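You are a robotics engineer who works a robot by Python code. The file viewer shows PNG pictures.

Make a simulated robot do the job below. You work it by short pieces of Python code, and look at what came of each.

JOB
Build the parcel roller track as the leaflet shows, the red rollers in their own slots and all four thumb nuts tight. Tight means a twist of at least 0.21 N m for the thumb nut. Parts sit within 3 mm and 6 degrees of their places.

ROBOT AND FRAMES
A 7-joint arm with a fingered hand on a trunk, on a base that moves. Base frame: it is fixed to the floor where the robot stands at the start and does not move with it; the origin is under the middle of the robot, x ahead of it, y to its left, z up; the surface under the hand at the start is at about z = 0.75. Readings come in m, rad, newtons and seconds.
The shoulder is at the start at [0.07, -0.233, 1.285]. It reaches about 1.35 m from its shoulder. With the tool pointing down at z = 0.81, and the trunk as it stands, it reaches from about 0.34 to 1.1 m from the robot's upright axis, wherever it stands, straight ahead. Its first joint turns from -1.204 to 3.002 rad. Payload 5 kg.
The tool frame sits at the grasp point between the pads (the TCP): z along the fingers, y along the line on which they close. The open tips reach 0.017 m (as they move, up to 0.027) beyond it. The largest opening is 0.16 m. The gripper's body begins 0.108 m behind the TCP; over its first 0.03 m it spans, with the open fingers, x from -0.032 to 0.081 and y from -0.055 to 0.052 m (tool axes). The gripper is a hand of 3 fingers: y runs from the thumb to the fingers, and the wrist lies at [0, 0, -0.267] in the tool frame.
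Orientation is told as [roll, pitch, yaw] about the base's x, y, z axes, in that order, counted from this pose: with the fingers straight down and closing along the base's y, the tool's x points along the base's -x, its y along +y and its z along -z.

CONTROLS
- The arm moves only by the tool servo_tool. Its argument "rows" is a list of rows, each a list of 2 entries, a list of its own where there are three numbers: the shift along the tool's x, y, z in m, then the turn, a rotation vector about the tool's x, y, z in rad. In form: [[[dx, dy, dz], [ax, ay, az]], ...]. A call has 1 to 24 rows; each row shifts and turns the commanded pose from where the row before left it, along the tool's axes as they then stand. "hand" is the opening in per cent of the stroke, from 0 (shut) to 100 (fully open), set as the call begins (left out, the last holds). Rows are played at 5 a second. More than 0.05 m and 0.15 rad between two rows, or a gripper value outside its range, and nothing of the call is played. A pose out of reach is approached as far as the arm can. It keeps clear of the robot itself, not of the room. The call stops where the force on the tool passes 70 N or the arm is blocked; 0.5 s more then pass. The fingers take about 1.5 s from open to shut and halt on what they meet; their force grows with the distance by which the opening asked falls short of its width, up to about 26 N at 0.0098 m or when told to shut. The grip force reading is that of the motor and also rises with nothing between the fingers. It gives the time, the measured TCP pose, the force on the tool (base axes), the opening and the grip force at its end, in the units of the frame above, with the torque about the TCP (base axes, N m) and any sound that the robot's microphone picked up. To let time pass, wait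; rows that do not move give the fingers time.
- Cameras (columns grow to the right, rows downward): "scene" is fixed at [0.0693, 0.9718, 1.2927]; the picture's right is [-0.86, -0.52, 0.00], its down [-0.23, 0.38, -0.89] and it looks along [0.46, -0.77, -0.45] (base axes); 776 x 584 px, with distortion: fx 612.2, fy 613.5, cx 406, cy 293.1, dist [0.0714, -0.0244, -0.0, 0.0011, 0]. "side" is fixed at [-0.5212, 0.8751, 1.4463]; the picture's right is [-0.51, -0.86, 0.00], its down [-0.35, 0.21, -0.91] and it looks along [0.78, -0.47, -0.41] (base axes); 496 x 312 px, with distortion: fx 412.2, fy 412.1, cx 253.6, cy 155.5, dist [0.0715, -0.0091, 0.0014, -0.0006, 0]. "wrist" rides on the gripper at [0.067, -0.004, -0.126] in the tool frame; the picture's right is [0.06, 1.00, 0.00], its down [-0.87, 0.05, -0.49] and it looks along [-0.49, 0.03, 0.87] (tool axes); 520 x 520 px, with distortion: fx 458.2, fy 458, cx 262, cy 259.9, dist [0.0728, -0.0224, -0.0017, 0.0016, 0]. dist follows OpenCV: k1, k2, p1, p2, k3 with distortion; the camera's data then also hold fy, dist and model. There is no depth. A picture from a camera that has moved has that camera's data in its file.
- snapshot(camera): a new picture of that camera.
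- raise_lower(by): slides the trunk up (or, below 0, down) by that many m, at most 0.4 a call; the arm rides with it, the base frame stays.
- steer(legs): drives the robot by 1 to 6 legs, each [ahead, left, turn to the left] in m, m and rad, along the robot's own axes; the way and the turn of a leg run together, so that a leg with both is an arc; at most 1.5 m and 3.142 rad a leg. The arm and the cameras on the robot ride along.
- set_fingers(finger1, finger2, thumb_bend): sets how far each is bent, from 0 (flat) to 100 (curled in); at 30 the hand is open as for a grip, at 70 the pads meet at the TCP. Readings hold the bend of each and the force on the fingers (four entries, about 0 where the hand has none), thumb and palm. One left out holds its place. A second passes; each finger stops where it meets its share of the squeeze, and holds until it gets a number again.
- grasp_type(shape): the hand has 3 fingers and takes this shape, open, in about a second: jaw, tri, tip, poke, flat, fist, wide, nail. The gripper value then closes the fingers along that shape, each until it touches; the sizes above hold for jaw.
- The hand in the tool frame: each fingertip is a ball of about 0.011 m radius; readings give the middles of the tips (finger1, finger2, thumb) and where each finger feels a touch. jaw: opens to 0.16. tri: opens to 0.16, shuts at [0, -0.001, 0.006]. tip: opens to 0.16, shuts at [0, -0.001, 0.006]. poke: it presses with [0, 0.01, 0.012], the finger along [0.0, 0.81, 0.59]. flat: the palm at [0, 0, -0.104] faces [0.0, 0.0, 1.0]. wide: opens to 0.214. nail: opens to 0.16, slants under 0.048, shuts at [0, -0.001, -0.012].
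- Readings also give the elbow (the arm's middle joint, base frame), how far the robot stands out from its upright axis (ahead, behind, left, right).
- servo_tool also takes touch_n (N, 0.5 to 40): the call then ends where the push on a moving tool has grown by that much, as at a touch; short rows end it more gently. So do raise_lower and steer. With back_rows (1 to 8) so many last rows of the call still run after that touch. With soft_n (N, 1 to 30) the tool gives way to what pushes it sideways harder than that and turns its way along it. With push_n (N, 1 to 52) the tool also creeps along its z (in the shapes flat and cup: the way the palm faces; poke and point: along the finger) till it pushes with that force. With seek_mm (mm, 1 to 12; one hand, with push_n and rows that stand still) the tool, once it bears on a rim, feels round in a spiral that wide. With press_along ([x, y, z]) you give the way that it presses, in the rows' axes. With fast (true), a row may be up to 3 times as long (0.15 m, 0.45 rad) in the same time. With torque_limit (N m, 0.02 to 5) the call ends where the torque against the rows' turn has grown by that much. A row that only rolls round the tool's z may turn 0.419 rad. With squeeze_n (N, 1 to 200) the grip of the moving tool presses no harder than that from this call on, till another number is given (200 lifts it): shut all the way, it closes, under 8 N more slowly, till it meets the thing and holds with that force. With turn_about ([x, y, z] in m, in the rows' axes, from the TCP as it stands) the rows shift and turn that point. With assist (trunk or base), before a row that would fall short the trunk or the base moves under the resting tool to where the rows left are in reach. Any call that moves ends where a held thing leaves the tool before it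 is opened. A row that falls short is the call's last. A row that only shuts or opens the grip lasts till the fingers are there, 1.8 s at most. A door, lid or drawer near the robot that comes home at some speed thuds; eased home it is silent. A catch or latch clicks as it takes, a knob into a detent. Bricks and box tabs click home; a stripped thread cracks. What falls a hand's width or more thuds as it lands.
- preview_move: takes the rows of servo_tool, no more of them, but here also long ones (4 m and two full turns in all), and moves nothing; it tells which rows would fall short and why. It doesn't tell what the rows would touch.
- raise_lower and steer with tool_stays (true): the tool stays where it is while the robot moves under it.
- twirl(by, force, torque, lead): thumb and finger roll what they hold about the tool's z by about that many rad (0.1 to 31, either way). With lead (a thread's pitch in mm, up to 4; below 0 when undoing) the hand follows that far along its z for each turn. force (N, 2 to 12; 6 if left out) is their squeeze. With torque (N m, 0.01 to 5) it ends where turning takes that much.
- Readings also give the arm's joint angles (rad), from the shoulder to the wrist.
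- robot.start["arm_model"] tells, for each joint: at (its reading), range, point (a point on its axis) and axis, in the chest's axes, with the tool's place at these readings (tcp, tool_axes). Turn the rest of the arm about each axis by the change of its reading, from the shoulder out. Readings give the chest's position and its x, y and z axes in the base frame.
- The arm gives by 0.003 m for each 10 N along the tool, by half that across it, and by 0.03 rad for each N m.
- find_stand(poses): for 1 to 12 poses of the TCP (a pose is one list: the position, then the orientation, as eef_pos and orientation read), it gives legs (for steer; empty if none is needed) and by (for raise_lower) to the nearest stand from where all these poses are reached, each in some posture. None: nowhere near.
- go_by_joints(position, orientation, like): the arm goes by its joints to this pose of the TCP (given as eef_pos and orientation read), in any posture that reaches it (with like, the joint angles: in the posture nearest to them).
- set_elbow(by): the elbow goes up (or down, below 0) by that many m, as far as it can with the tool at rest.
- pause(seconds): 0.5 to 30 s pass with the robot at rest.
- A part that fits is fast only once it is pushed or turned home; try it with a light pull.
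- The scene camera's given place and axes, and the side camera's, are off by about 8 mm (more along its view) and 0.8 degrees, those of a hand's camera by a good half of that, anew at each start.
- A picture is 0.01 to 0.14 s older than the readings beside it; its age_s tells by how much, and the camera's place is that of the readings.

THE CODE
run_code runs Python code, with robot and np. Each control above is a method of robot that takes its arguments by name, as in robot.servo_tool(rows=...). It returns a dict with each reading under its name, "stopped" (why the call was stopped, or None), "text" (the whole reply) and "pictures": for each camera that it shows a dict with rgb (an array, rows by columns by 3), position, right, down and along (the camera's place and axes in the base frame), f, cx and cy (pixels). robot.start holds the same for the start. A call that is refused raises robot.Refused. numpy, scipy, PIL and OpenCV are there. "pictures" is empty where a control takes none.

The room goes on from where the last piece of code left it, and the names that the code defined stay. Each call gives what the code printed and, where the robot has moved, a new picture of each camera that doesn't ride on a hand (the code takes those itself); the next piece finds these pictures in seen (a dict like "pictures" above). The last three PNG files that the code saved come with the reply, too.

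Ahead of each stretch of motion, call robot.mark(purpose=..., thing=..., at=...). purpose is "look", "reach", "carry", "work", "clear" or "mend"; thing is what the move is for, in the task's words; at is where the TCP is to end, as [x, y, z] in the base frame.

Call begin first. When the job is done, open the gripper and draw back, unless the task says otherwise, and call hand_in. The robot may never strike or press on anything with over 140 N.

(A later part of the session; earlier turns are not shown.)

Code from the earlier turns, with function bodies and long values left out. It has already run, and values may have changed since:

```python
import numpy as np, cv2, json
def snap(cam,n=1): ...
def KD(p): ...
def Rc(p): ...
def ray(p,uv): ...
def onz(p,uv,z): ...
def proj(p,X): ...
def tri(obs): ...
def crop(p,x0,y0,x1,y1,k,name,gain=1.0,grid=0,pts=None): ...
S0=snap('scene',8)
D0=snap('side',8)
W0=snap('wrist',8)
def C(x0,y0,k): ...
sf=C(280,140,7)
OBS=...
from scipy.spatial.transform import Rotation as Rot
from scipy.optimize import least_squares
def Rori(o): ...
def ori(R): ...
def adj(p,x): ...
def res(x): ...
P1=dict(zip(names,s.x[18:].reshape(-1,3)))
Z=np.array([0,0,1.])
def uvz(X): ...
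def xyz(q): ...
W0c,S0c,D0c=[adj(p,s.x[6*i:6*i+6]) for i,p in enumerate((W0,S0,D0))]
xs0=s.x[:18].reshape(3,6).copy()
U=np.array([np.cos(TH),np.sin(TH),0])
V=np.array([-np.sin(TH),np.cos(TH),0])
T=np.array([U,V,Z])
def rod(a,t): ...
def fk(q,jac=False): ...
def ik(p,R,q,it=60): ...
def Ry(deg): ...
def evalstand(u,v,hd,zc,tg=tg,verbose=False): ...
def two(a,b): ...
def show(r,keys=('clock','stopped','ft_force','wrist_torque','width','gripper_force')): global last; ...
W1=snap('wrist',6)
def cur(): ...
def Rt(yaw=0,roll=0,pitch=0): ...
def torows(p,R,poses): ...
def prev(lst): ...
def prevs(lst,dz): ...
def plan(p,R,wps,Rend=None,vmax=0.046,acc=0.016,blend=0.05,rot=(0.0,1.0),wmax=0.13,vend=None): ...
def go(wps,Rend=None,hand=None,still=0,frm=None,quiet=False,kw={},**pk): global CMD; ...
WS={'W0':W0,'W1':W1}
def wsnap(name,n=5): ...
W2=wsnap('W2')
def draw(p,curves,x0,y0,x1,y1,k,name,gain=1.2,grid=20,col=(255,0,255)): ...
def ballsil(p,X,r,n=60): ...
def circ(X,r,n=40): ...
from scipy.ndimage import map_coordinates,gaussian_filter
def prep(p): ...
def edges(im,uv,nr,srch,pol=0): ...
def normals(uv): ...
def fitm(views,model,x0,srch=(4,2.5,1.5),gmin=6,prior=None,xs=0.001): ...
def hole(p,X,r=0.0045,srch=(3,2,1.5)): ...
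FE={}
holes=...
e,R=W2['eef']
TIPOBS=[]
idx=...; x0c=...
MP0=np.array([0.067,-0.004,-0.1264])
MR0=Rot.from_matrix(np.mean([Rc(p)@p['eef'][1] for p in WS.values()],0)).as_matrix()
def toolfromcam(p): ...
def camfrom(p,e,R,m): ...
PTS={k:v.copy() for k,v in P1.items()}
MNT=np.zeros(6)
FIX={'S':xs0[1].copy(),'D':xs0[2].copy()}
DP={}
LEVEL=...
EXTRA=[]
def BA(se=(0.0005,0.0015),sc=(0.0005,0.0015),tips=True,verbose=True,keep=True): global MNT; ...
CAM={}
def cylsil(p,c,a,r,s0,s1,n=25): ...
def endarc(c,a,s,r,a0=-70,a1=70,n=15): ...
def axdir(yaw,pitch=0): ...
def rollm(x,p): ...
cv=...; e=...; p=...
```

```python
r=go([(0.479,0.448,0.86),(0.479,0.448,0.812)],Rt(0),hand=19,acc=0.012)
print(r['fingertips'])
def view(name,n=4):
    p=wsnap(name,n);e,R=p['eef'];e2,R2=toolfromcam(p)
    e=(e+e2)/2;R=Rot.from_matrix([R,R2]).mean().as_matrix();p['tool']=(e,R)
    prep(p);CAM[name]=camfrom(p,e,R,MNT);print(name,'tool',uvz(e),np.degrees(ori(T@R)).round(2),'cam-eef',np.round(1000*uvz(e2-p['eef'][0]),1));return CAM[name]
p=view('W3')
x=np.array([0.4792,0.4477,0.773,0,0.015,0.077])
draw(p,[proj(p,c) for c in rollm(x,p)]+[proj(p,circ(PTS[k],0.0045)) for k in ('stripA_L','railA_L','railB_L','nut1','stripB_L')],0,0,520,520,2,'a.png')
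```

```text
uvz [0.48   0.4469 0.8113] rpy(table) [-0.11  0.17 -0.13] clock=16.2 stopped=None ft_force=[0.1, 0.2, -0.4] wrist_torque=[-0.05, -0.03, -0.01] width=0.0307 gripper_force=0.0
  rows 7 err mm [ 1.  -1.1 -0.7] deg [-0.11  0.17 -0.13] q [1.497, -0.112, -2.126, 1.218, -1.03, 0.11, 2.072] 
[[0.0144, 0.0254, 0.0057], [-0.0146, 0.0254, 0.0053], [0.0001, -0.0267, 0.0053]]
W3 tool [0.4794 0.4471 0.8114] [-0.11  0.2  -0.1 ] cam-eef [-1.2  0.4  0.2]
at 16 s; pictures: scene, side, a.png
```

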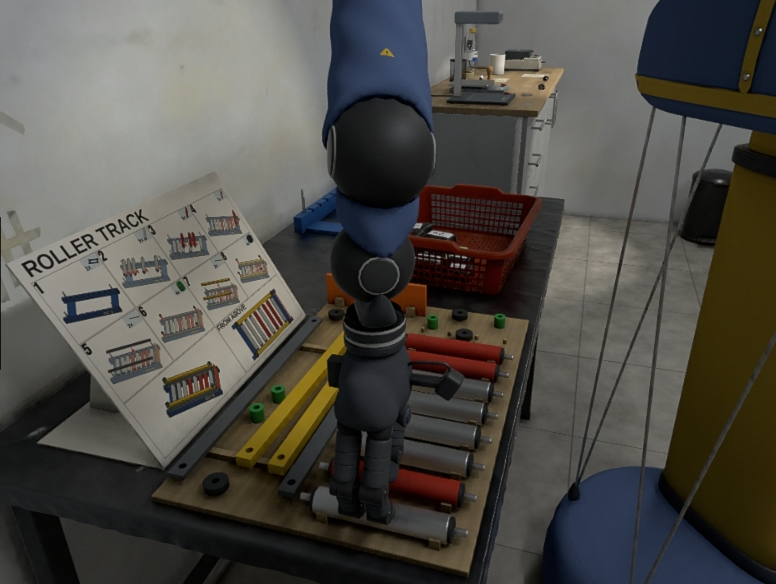

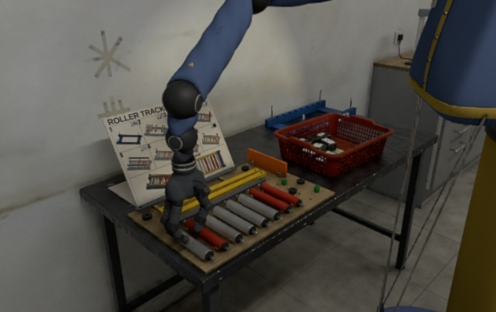

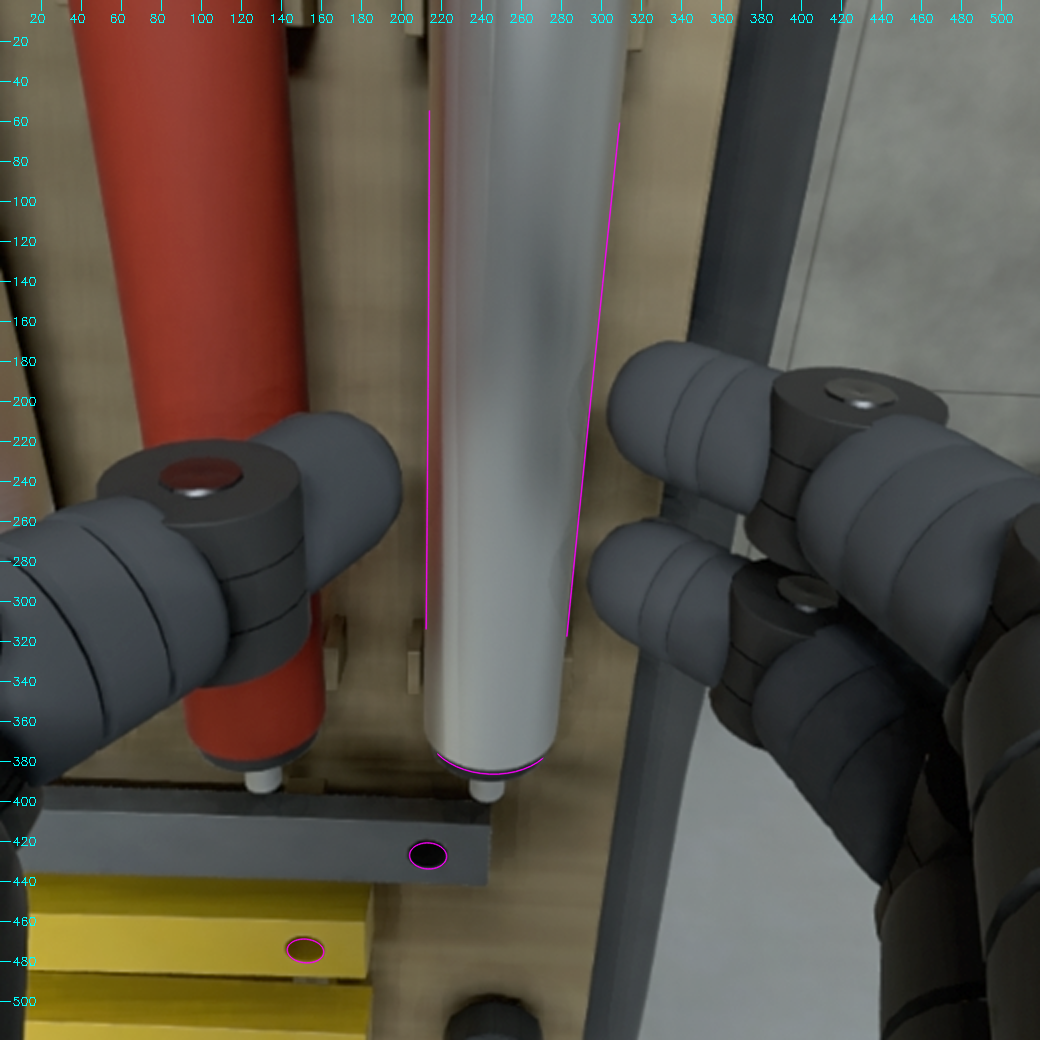

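```python
for k in ('stripA_L','railA_L'):
    uv,rr,e=hole(p,PTS[k]);FE.setdefault('W3',{})[k]=(uv,0.3)
def here():
    e,R=cur();return uvz(e)
ZR=[[0,0,0],[0,0,0]]
r=go([(0.4792,0.4482,0.7885)],Rt(0),acc=0.008,kw=dict(touch_n=5))
r=show(robot.servo_tool(rows=[ZR],hand=0,squeeze_n=12));print(r['fingertips'],r['finger forces'],r['bend'])
p=view('W4');draw(p,[proj(p,c) for c in rollm(x,p)],0,0,520,520,2,'a.png')
```

```text
uvz [0.4791 0.449  0.7878] rpy(table) [ 0.06 -0.17  0.38] clock=17.6 stopped=None ft_force=[-0.8, -1.4, -0.5] wrist_torque=[0.0, 0.0, 0.01] width=0.0307 gripper_force=0.1
  rows 4 err mm [-0.1  0.8 -0.7] deg [ 0.06 -0.17  0.38] q [1.464, -0.126, -2.14, 1.182, -1.016, 0.094, 2.051] 
uvz [0.4793 0.4485 0.7881] rpy(table) [ 0.06 -0.17  0.38] clock=18.7 stopped=None ft_force=[0.3, -1.0, -1.2] wrist_torque=[-0.04, 0.01, 0.04] width=0.0224 gripper_force=11.9
[[0.0152, 0.0202, 0.0053], [-0.0151, 0.0203, 0.0059], [0.0003, -0.0236, 0.0055]] [4.4, 4.2, 0.0, 0.1, 10.5, 0.1] [65.0, 65.0, 64.0]
W4 tool [0.4787 0.4486 0.7882] [ 0.02 -0.17  0.41] cam-eef [-1.2  0.2  0.3]
at 19 s; pictures: scene, side, a.png
```

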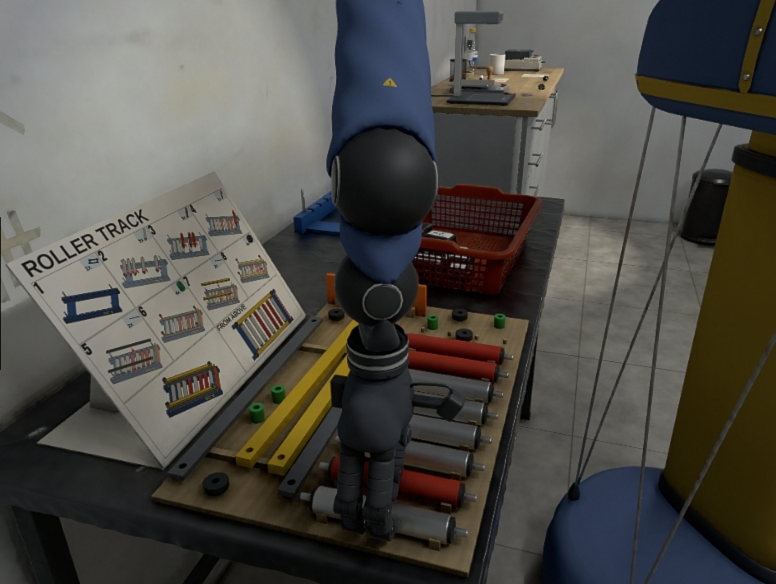

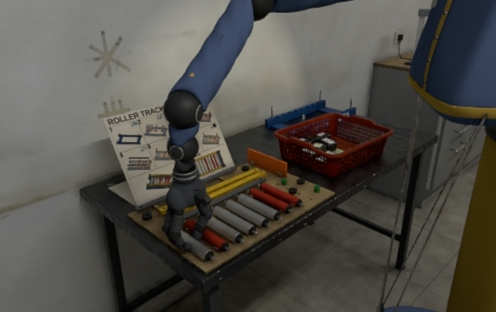

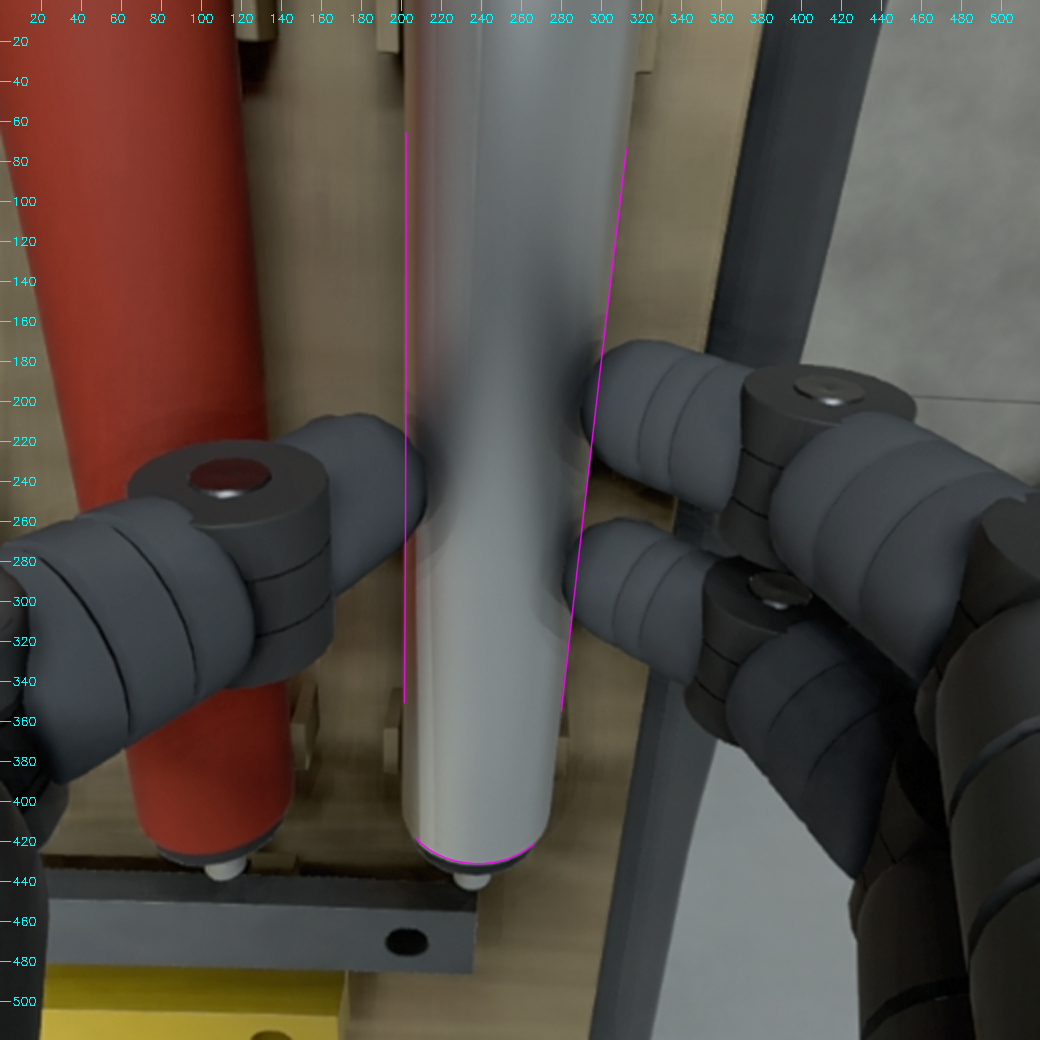

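```python
def inhand(p,x0=None,name=None):
    """roller pose in the tool frame from the wrist picture: x of centre, y, z, yaw, pitch"""
    c=camfrom(p,np.zeros(3),np.eye(3),MNT);c['fl']=prep(p)
    def m(x,c):
        cen=x[:3];a=np.array([-1,x[3]*10,x[4]*10]);a/=np.linalg.norm(a)
        b=np.cross(a,[0,0,1.]);b/=np.linalg.norm(b);up=np.cross(a,b);up*=-np.sign(up[2]);t=np.radians(np.linspace(-55,55,20))[:,None]
        return cylsil(c,cen,a,0.015,-0.062,-0.03,15)+cylsil(c,cen,a,0.015,0.03,0.07,15)+[cen+a*0.077+0.015*(up*np.cos(t)+b*np.sin(t))]
    x,e,fr=fitm(c,m,[0,-0.001,0.015,0,0] if x0 is None else x0,(5,3,2,1.5),gmin=3)
    print('in hand: centre mm',np.round(x[:3]*1000,1),'yaw/pitch deg',np.round(np.degrees(x[3:]*10),2),'fit',round(e,2),round(fr,2))
    if name: draw(c,[proj(c,k) for k in m(x,c)],0,0,520,520,2,name)
    return x
h0=inhand(WS['W4'])
robot.mark(purpose='carry',thing='grey roller',at=list(xyz((0.88,-0.457,0.81))))
r=go([(0.479,0.4485,0.83)],Rt(0),acc=0.01);print(r['finger forces'],r['fingertips'])
p=view('W5');h1=inhand(WS['W5'],h0,'a.png')
```

```text
in hand: centre mm [ 0.8 -1.  14. ] yaw/pitch deg [-0.45  0.  ] fit 0.04 1.0
uvz [0.4776 0.4488 0.8113] rpy(table) [ 0.   -0.06 -0.19] clock=19.8 stopped=stopped in row 4: the held thing left the tool; the commanded pose is now the measured one ft_force=[-0.7, -0.2, 0.6] wrist_torque=[0.03, -0.01, -0.02] width=0.0113 gripper_force=11.9
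  rows 4 err mm [ -1.4   0.3 -18.7] deg [-0.   -0.06 -0.19] q [1.494, -0.117, -2.124, 1.213, -1.033, 0.103, 2.073] ['stopped in row 4: the held thing left the tool; the commanded pose is now the measured one']
[0.1, 0.1, 0.0, 0.0, 0.0, 0.0] [[0.0147, 0.0105, 0.0041], [-0.0149, 0.0101, 0.0037], [0.0002, -0.0095, 0.0001]]
W5 tool [0.4768 0.4489 0.8116] [ 0.01 -0.07 -0.12] cam-eef [-1.6  0.2  0.6]
in hand: centre mm [-13.8  -1.1  23.9] yaw/pitch deg [-0.15  2.  ] fit 0.08 0.61
at 20 s; pictures: scene, side, a.png
```

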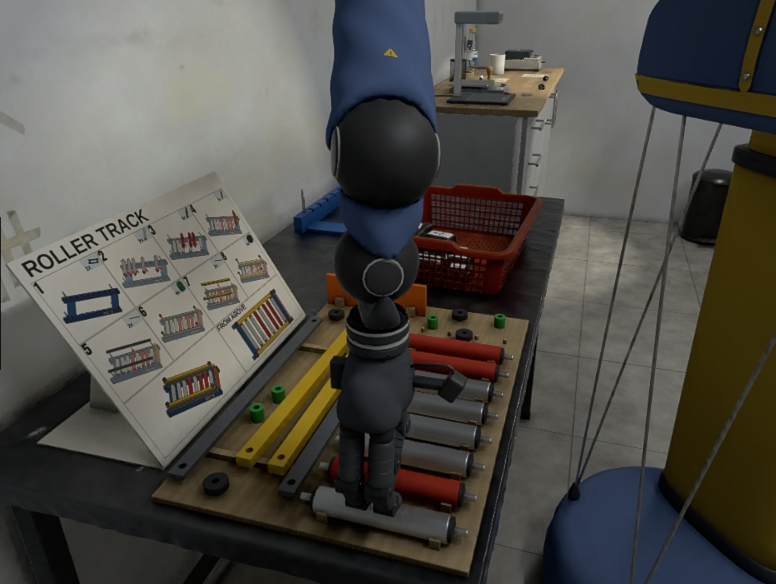

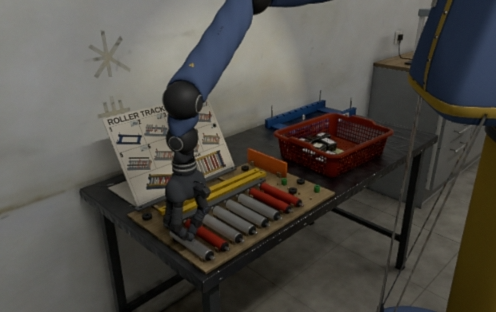

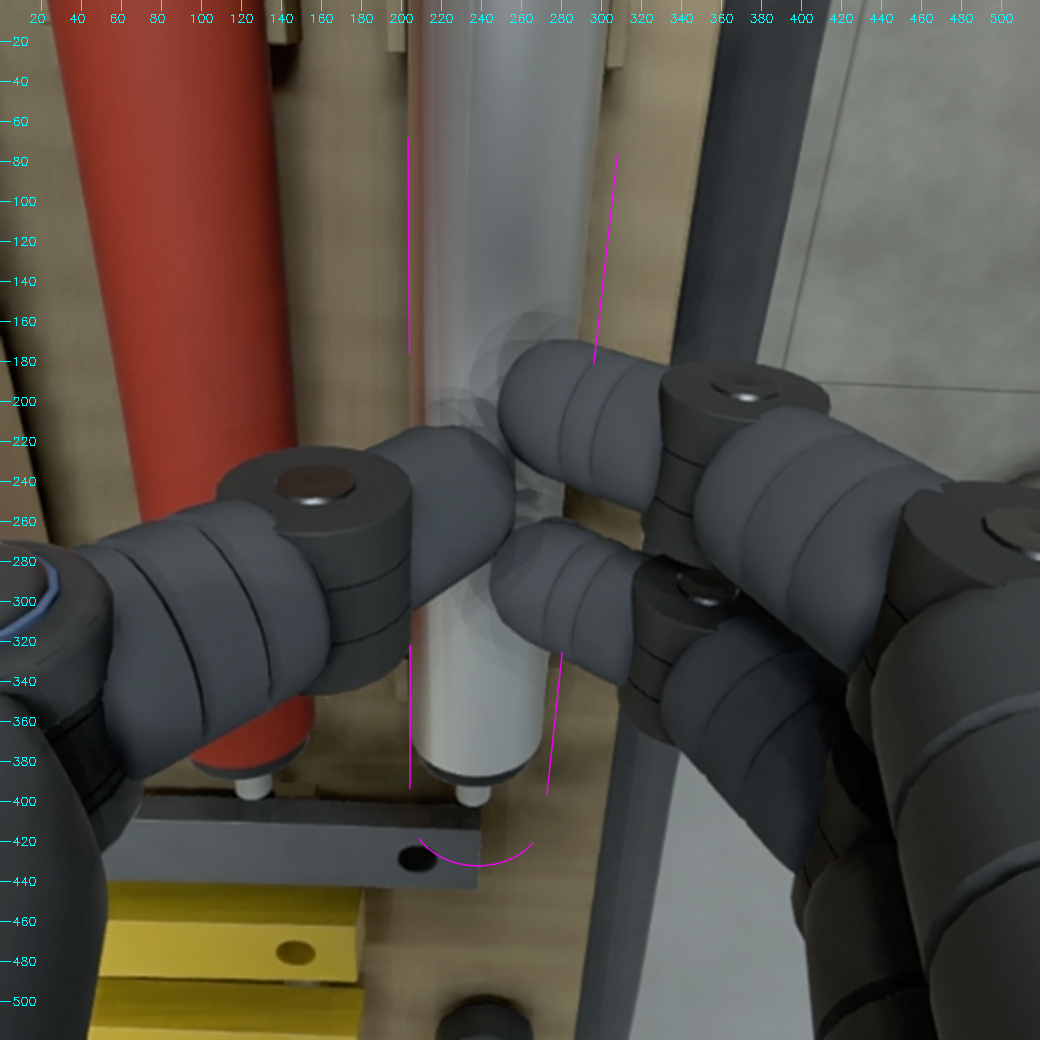

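```python
x,e,fr=fitm([CAM['W5']],lambda x,p:rollm(np.r_[x[0],x[1],0.7735,x[2],0.015,0.077],p)[:2]+rollm(np.r_[x[0],x[1],0.7735,x[2],0.015,0.077],p)[3:],[0.479,0.4477,0],(4,2,1.5),gmin=4);print(x,e,fr)
robot.mark(purpose='mend',thing='grey roller',at=list(xyz((x[0],x[1]+0.001,0.779))))
r=show(robot.servo_tool(rows=[ZR],hand=19.5));print(r['fingertips'])
r=go([(x[0],x[1]+0.001,0.779)],Rt(0),acc=0.008,kw=dict(touch_n=8));print(r['finger forces'],r['fingertips'])
r=show(robot.servo_tool(rows=[ZR],hand=0,squeeze_n=12));print(r['fingertips'],r['finger forces'],r['bend'])
p=view('W6');h0=inhand(WS['W6'],[0,-0.001,0.006,0,0],'a.png')
```

```text
[ 0.4777  0.4477 -0.0026] 0.28877217024017765 0.6923076923076923
uvz [0.4774 0.4485 0.8114] rpy(table) [ 0.   -0.06 -0.19] clock=20.9 stopped=None ft_force=[-0.3, -0.7, -0.6] wrist_torque=[-0.01, 0.0, -0.02] width=0.0318 gripper_force=0.1
[[0.0152, 0.0266, 0.0062], [-0.0156, 0.0262, 0.0061], [0.0001, -0.0281, 0.0053]]
uvz [0.4785 0.4507 0.7829] rpy(table) [-0.23 -0.23 -0.08] clock=23.4 stopped=stopped in row 4: the force on the tool changed by as much as was asked; the commanded pose now lies on the row's line, as far along as the tool got ft_force=[-0.4, -0.1, 2.2] wrist_torque=[-0.07, -0.04, -0.02] width=0.0306 gripper_force=0.1
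  rows 4 err mm [0.8 1.9 3.9] deg [-0.23 -0.23 -0.08] q [1.452, -0.131, -2.136, 1.159, -1.021, 0.094, 2.044] ["stopped in row 4: the force on the tool changed by as much as was asked; the commanded pose now lies on the row's line, as far along as the tool got"]
[0.1, 0.0, 0.0, 0.0, 4.5, 0.1] [[0.0152, 0.0266, 0.0062], [-0.0156, 0.0262, 0.0061], [0.0001, -0.0281, 0.0053]]
uvz [0.4791 0.4497 0.7825] rpy(table) [ 0.   -0.06 -0.25] clock=24.4 stopped=None ft_force=[-0.5, -1.4, 0.7] wrist_torque=[0.0, 0.02, 0.01] width=0.0256 gripper_force=11.7
[[0.0147, 0.0198, 0.0056], [-0.0143, 0.0199, 0.0061], [0.0004, -0.0269, 0.005]] [4.8, 4.7, 0.0, 0.1, 10.7, 0.0] [65.0, 65.0, 62.0]
W6 tool [0.479  0.4501 0.7829] [ 0.01 -0.07 -0.17] cam-eef [-0.2  0.9  0.8]
in hand: centre mm [-2.3 -2.1  8. ] yaw/pitch deg [-0.85  1.59] fit 0.32 0.93
at 24 s; pictures: scene, side, a.png
```

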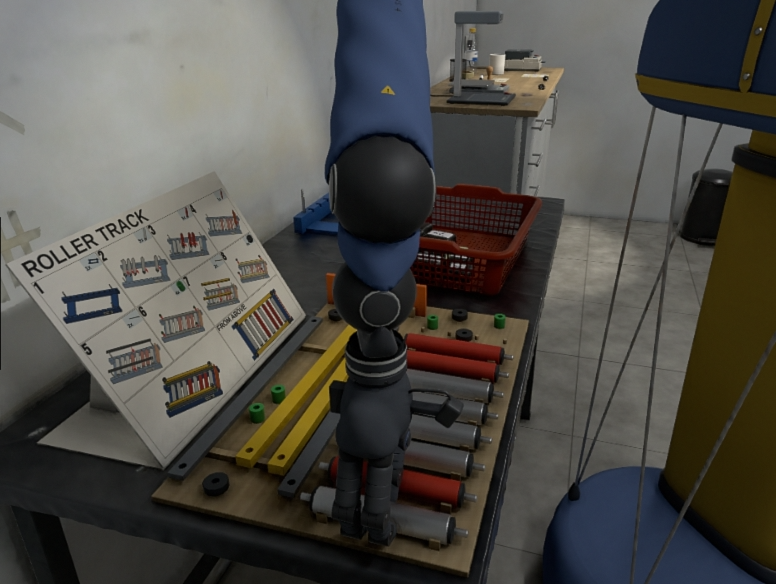

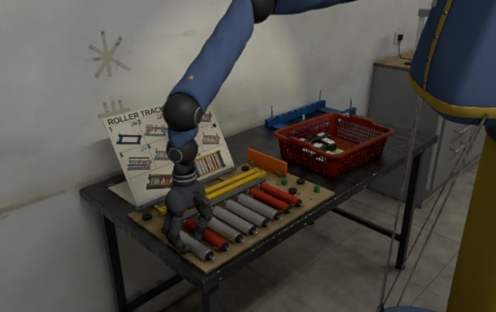

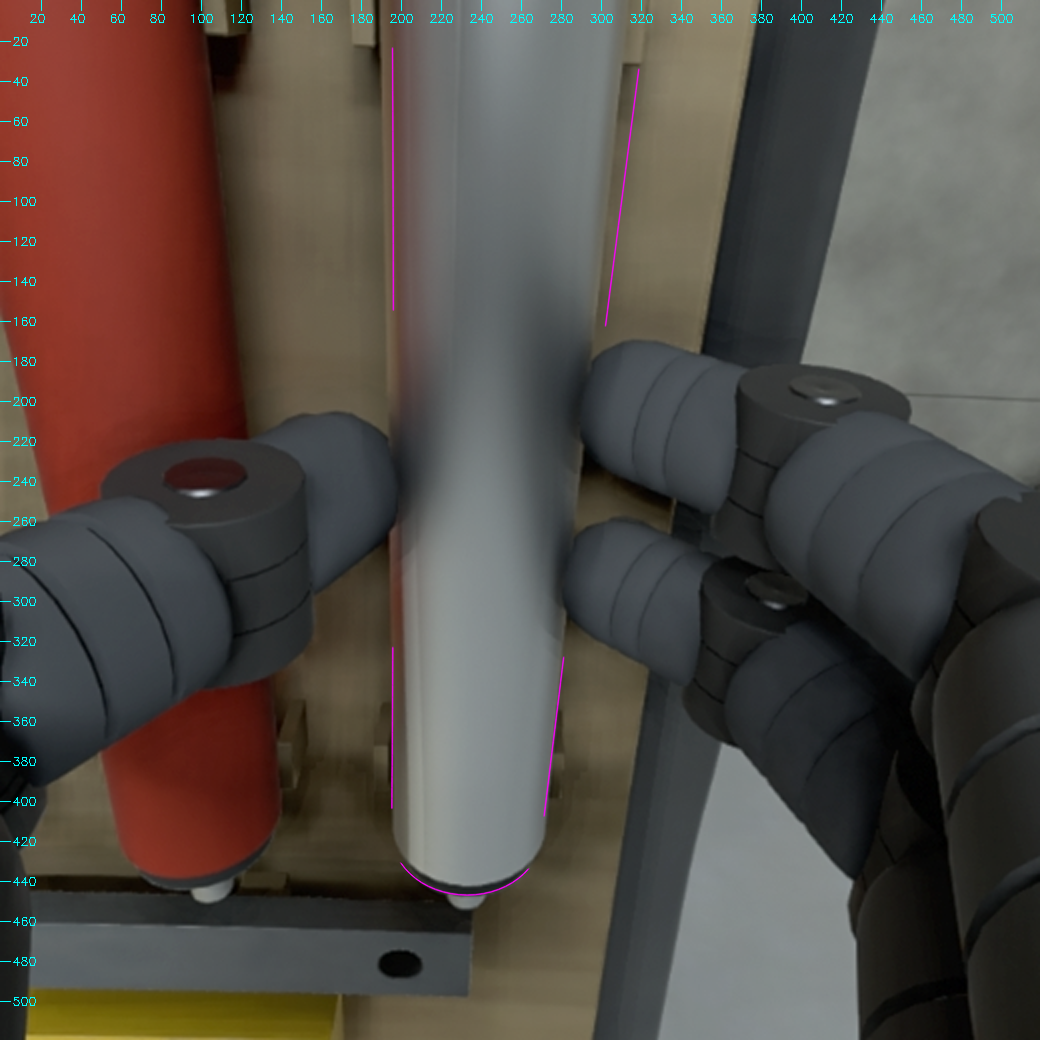

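```python
def rollcurves(c,cen,a,up0,near=True,far=True,spans=((-0.06,-0.03),(0.03,0.07))):
    b=np.cross(a,up0);b/=np.linalg.norm(b);up=np.cross(b,a)
    def arc(s,r,A,n):
        t=np.radians(np.linspace(-A,A,n))[:,None];return cen+a*s+r*(up*np.cos(t)+b*np.sin(t))
    o=[]
    for s0,s1 in spans:o+=cylsil(c,cen,a,0.015,s0,s1,15)
    if far:o+=[arc(0.077,0.0147,50,15),arc(0.081,0.0138,45,15),arc(0.097,0.0038,70,8)]
    if near:o+=[arc(-0.077,0.0147,50,15)]
    return o
def score(p,curves):
    im=prep(p);cs=[proj(p,c) for c in curves];uv=np.concatenate(cs);nr=np.concatenate([normals(c) for c in cs])
    f=lambda P:np.stack([map_coordinates(im[...,c],[P[:,1],P[:,0]],order=1,mode='nearest') for c in range(3)],-1)
    return np.sqrt(np.linalg.norm(f(uv+nr)-f(uv-nr),axis=1)).mean()
def inhand(p,x0=None,name=None):
    c=camfrom(p,np.zeros(3),np.eye(3),MNT);c['fl']=prep(p)
    def m(x,c):
        a=np.array([-1,x[3]*10,x[4]*10]);a/=np.linalg.norm(a);return rollcurves(c,x[:3],a,np.array([0,0,-1.]),near=False)
    x0=np.array([0,-0.001,0.008,0,0] if x0 is None else x0,float)
    cand=sorted([(-score(c,m(x0+[dx,dy,dz,0,0],c)),dx,dy,dz) for dx in np.arange(-3,3.1,1)*1e-3 for dy in np.arange(-3,3.1,0.5)*1e-3 for dz in (-.004,-.002,0,.002,.004)])[:6]
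    sol=[fitm(c,m,x0+[dx,dy,dz,0,0],(3,2,1.5),gmin=3) for _,dx,dy,dz in cand]
    x,e,fr=max(sol,key=lambda s:score(c,m(s[0],c)))
    print('in hand: centre mm',np.round(x[:3]*1000,1),'yaw/pitch deg',np.round(np.degrees(x[3:]*10),2),'fit',round(e,2),round(fr,2))
    if name: draw(c,[proj(c,k) for k in m(x,c)],0,0,520,520,2,name)
    return x
h0=inhand(WS['W6'],[0,-0.002,0.009,0,0])
robot.mark(purpose='carry',thing='grey roller',at=list(xyz((0.88,-0.457,0.81))))
r=go([(0.479,0.450,0.80)],Rt(0),acc=0.008);print(r['finger forces'],r['fingertips'])
p=view('W7');h1=inhand(WS['W7'],h0,'a.png')
```

```text
in hand: centre mm [ 1.4 -2.9  8.8] yaw/pitch deg [ 0.07 -0.28] fit 0.13 1.0
uvz [0.4778 0.4496 0.7997] rpy(table) [ 0.11 -0.17  0.38] clock=25.4 stopped=None ft_force=[0.2, 0.3, -1.7] wrist_torque=[-0.04, 0.02, -0.03] width=0.0255 gripper_force=12.2
  rows 3 err mm [-1.2 -0.4 -0.3] deg [ 0.12 -0.17  0.38] q [1.473, -0.119, -2.119, 1.19, -1.035, 0.093, 2.047] 
[5.3, 5.1, 0.0, 0.0, 10.2, 0.0] [[0.0147, 0.0198, 0.0056], [-0.015, 0.0208, 0.0053], [0.0006, -0.0258, 0.0051]]
W7 tool [0.4781 0.45   0.8005] [-0.   -0.15  0.4 ] cam-eef [0.6 0.9 1.5]
in hand: centre mm [ 1.3 -2.7  9.5] yaw/pitch deg [ 0.11 -0.69] fit 0.12 0.98
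at 25 s; pictures: scene, side, a.png
```

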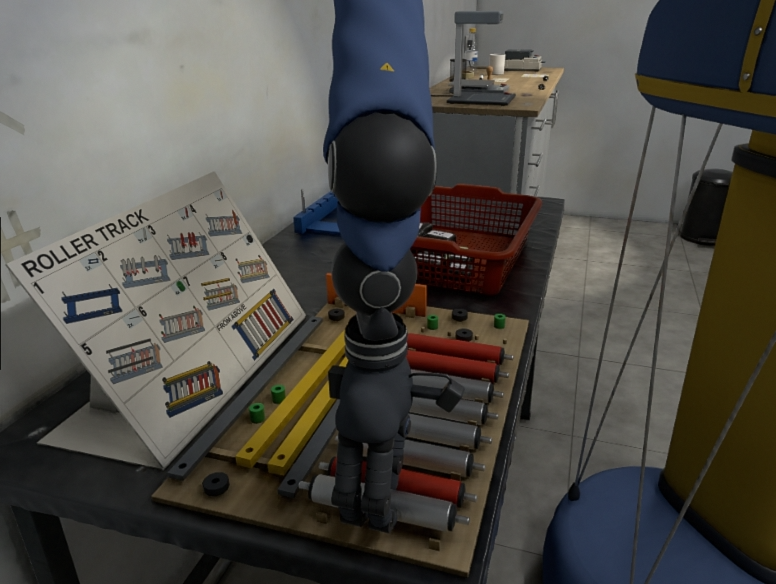

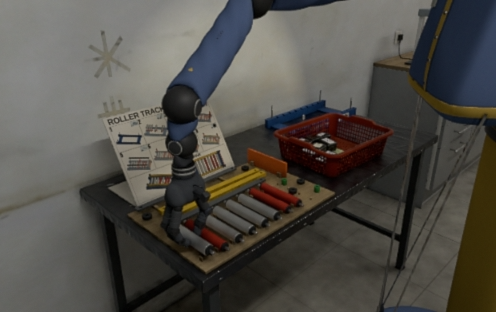

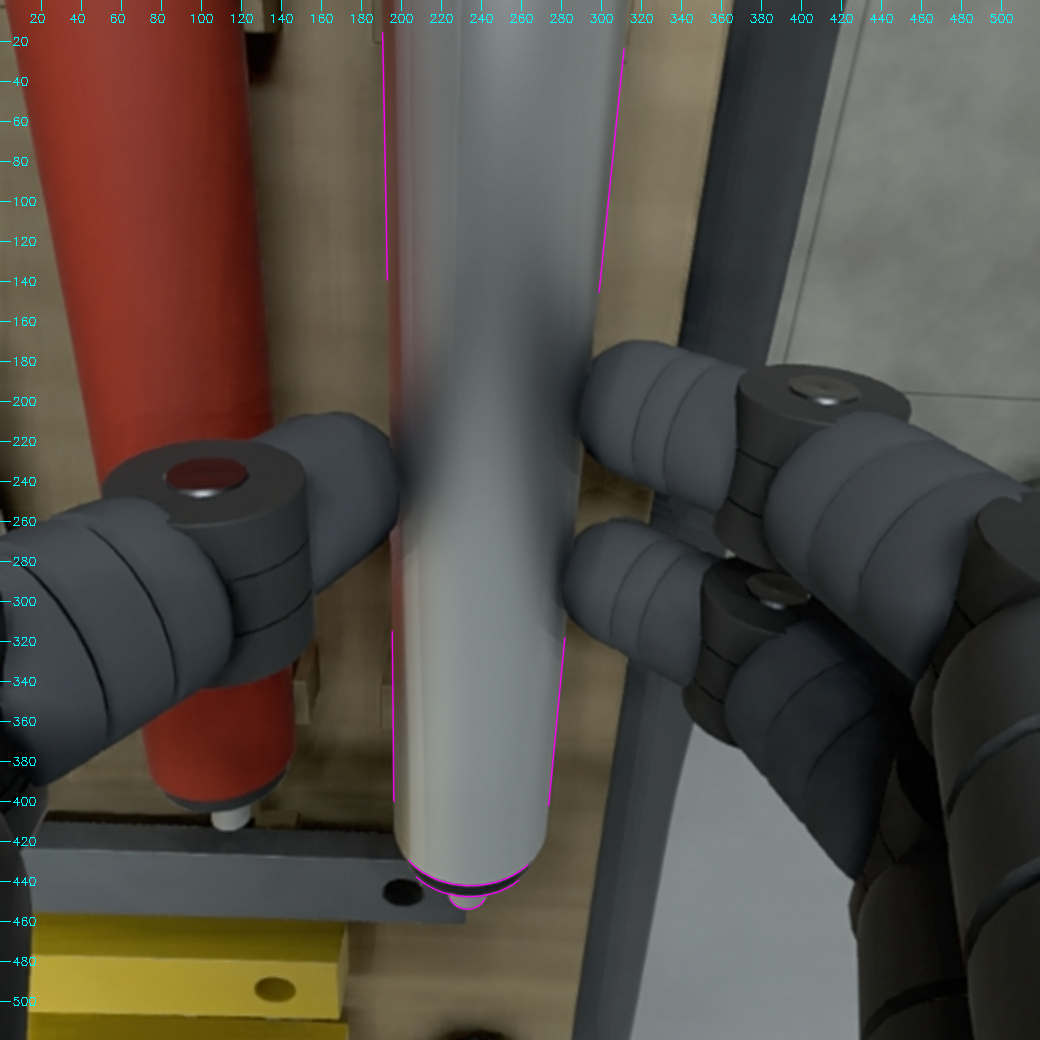

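```python
p=view('W7b');h1=inhand(WS['W7b'],h1)
if h1[2]<0.0105:
    r=go([(0.485,0.44,0.915),(0.62,0.0,0.92),(0.825,-0.43,0.925)],Rt(0),blend=[0.07,0.2],acc=0.012);print(r['finger forces'],r['fingertips'])
    p=view('F1',6);h1=inhand(WS['F1'],h1);crop(p,0,0,520,520,2,'a.png',1.2,20)
```

```text
W7b tool [0.4781 0.45   0.8005] [-0.   -0.15  0.4 ] cam-eef [0.6 0.9 1.5]
in hand: centre mm [ 1.2 -2.7  9.6] yaw/pitch deg [ 0.11 -0.7 ] fit 0.12 0.98
uvz [ 0.8243 -0.4323  0.9266] rpy(table) [-0.11  0.    0.1 ] clock=31.6 stopped=None ft_force=[-0.2, 0.5, -2.8] wrist_torque=[-0.03, -0.04, 0.01] width=0.0254 gripper_force=12.2
  rows 26 err mm [-0.7 -2.3  1.6] deg [-0.11 -0.    0.1 ] q [1.754, 1.609, -2.101, 1.929, -1.248, -0.133, 0.99] 
[5.3, 4.9, 0.1, 0.0, 9.5, 0.1] [[0.0147, 0.0198, 0.0056], [-0.015, 0.0208, 0.0053], [0.0006, -0.0258, 0.0051]]
F1 tool [ 0.8241 -0.4318  0.9266] [-0.11  0.08  0.07] cam-eef [-0.4  0.9 -0.1]
in hand: centre mm [ 1.2 -2.5  9.8] yaw/pitch deg [ 0.22 -0.66] fit 0.23 0.99
at 32 s; pictures: scene, side, a.png
```

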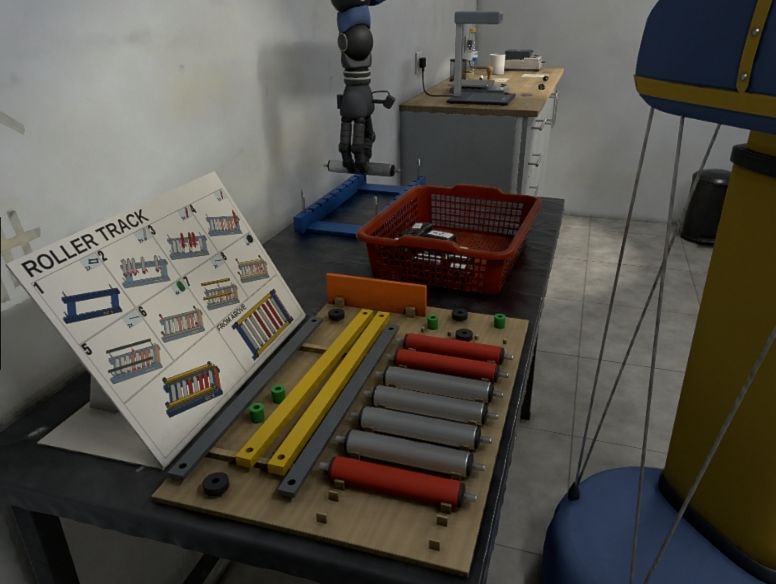

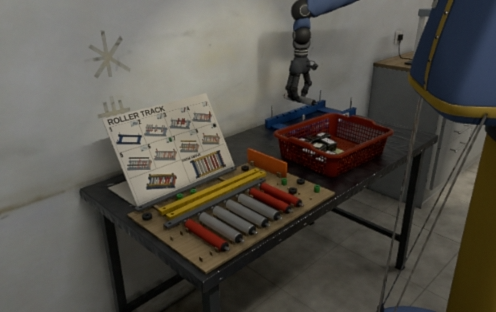

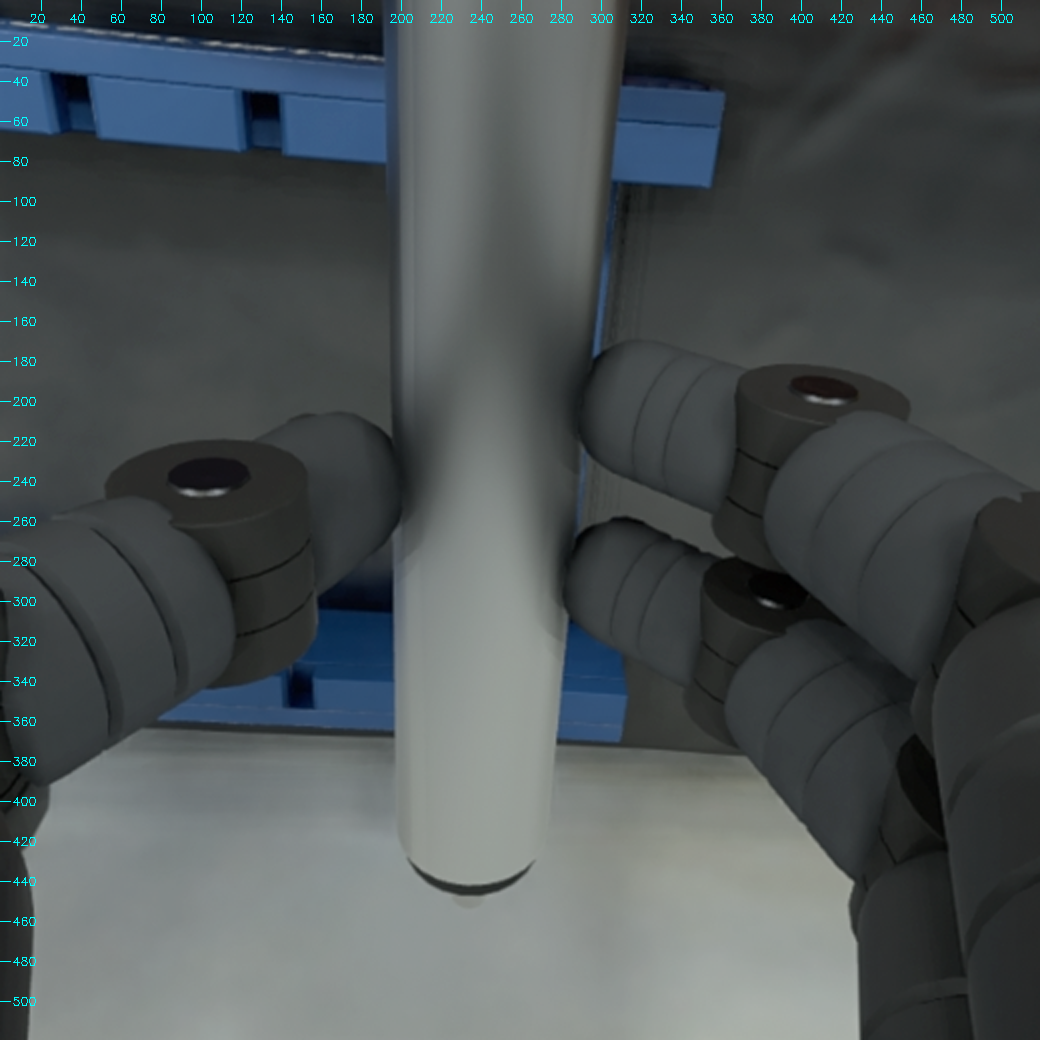

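```python
crop(p,0,0,200,100,7,'a.png',1.5,10)
crop(p,60,280,340,400,5,'b.png',1.5,10)
crop(p,290,20,390,120,8,'c.png',1.5,10)
```

```text
at 32 s; pictures: a.png, b.png, c.png
```

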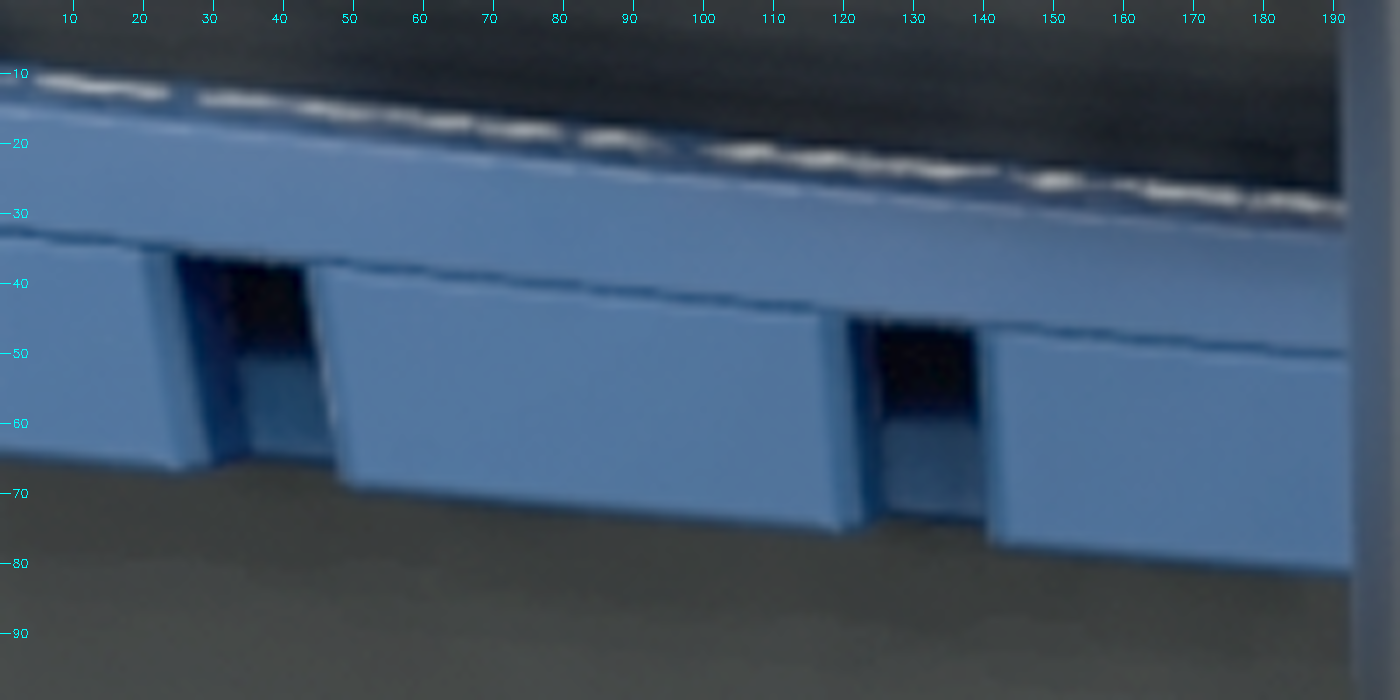

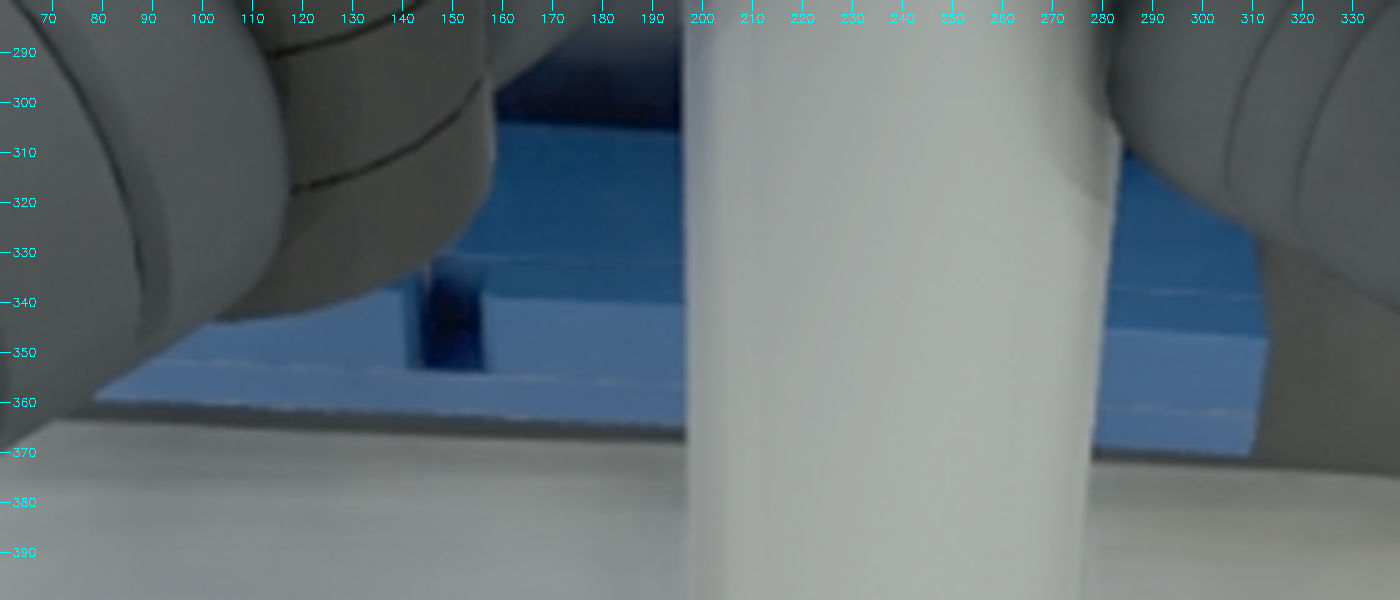

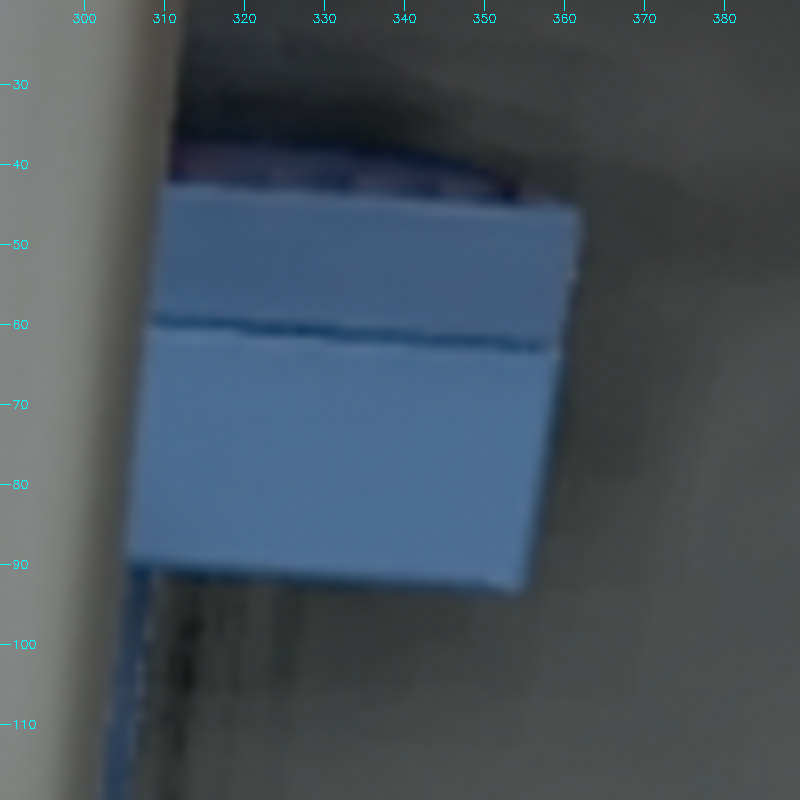

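```python
a_,b_,c_=C(0,0,7),C(60,280,5),C(290,20,8)
pts={'s3 top back L':a_(143,247),'s3 slot back L':a_(176,254),'s3 back R':a_(308,264),'s3 front L':a_(176,470),'s3 front R':a_(350,487),
's2 back L':a_(818,313),'s2 back R':a_(1002,327),'s2 front L':a_(838,531),'s2 front R':a_(1010,548),
'near outer':a_(1000,209),'nearEnd outer':c_(581,209),'nearEnd inner':c_(526,593),'nearEnd seam':c_(558,348),
'f2 front L':b_(403,291),'f2 front R':b_(497,297),'f2 back L':b_(408,369),'f2 back R':b_(495,374),'farEnd inner':b_(1268,337),'farEnd outer':b_(1253,455),'far outer':b_(100,401)}
for z in (0.790,0.794):
    print(z)
    for k,uv in pts.items(): print('  ',k,uvz(onz(p,uv,z)))
print('far inner foot',uvz(onz(p,b_(500,122),0.75)),uvz(onz(p,b_(680,132),0.75)))
print('wall',uvz(onz(p,b_(60,421),0.75)),uvz(onz(p,b_(1390,477),0.75)))
S1=snap('scene',6);S1c=adj(S1,FIX['S'])
print(uvz(tri([(p,pts['farEnd inner']),(CAM['S'],sf(151,549))])[0]),tri([(p,pts['farEnd inner']),(CAM['S'],sf(151,549))])[1])
print(uvz(tri([(p,pts['farEnd outer']),(CAM['S'],sf(97,545))])[0]),tri([(p,pts['farEnd outer']),(CAM['S'],sf(97,545))])[1])
```

```text
0.79
   s3 top back L [ 0.7825 -0.5501  0.79  ]
   s3 slot back L [ 0.7828 -0.5479  0.79  ]
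   s3 back R [ 0.7827 -0.5389  0.79  ]
   s3 front L [ 0.7969 -0.5508  0.79  ]
   s3 front R [ 0.7971 -0.5386  0.79  ]
   s2 back L [ 0.7829 -0.5036  0.79  ]
   s2 back R [ 0.7829 -0.4906  0.79  ]
   s2 front L [ 0.7973 -0.5037  0.79  ]
   s2 front R [ 0.7975 -0.4911  0.79  ]
   near outer [ 0.7754 -0.4902  0.79  ]
   nearEnd outer [ 0.7758 -0.3804  0.79  ]
   nearEnd inner [ 0.7984 -0.3799  0.79  ]
   nearEnd seam [ 0.7837 -0.3804  0.79  ]
   f2 front L [ 0.9706 -0.5051  0.79  ]
   f2 front R [ 0.9709 -0.492   0.79  ]
   f2 back L [ 0.9849 -0.5053  0.79  ]
   f2 back R [ 0.9851 -0.4929  0.79  ]
   farEnd inner [ 0.9718 -0.3817  0.79  ]
   farEnd outer [ 0.9942 -0.3814  0.79  ]
   far outer [ 0.9931 -0.5497  0.79  ]
0.794
   s3 top back L [ 0.7822 -0.5483  0.794 ]
   s3 slot back L [ 0.7824 -0.5462  0.794 ]
   s3 back R [ 0.7823 -0.5373  0.794 ]
   s3 front L [ 0.7963 -0.549   0.794 ]
   s3 front R [ 0.7964 -0.537   0.794 ]
   s2 back L [ 0.7826 -0.5025  0.794 ]
   s2 back R [ 0.7825 -0.4897  0.794 ]
   s2 front L [ 0.7967 -0.5026  0.794 ]
   s2 front R [ 0.7969 -0.4902  0.794 ]
   near outer [ 0.7751 -0.4893  0.794 ]
   nearEnd outer [ 0.7755 -0.3812  0.794 ]
   nearEnd inner [ 0.7977 -0.3807  0.794 ]
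   nearEnd seam [ 0.7833 -0.3812  0.794 ]
   f2 front L [ 0.9673 -0.504   0.794 ]
   f2 front R [ 0.9676 -0.4911  0.794 ]
   f2 back L [ 0.9813 -0.5042  0.794 ]
   f2 back R [ 0.9816 -0.492   0.794 ]
   farEnd inner [ 0.9685 -0.3825  0.794 ]
   farEnd outer [ 0.9906 -0.3822  0.794 ]
   far outer [ 0.9894 -0.5479  0.794 ]
far inner foot [ 0.9691 -0.4991  0.75  ] [ 0.9693 -0.4711  0.75  ]
wall [ 1.0343 -0.575   0.75  ] [ 1.0344 -0.3493  0.75  ]
[ 0.9671 -0.3828  0.7936] [array([-0.2, -1.9]), array([-0.4, -0.3])]
[ 0.9883 -0.3826  0.7935] [array([-0.3, -2.8]), array([-0.6, -0.5])]
at 32 s; pictures: none, as the robot has not moved
```

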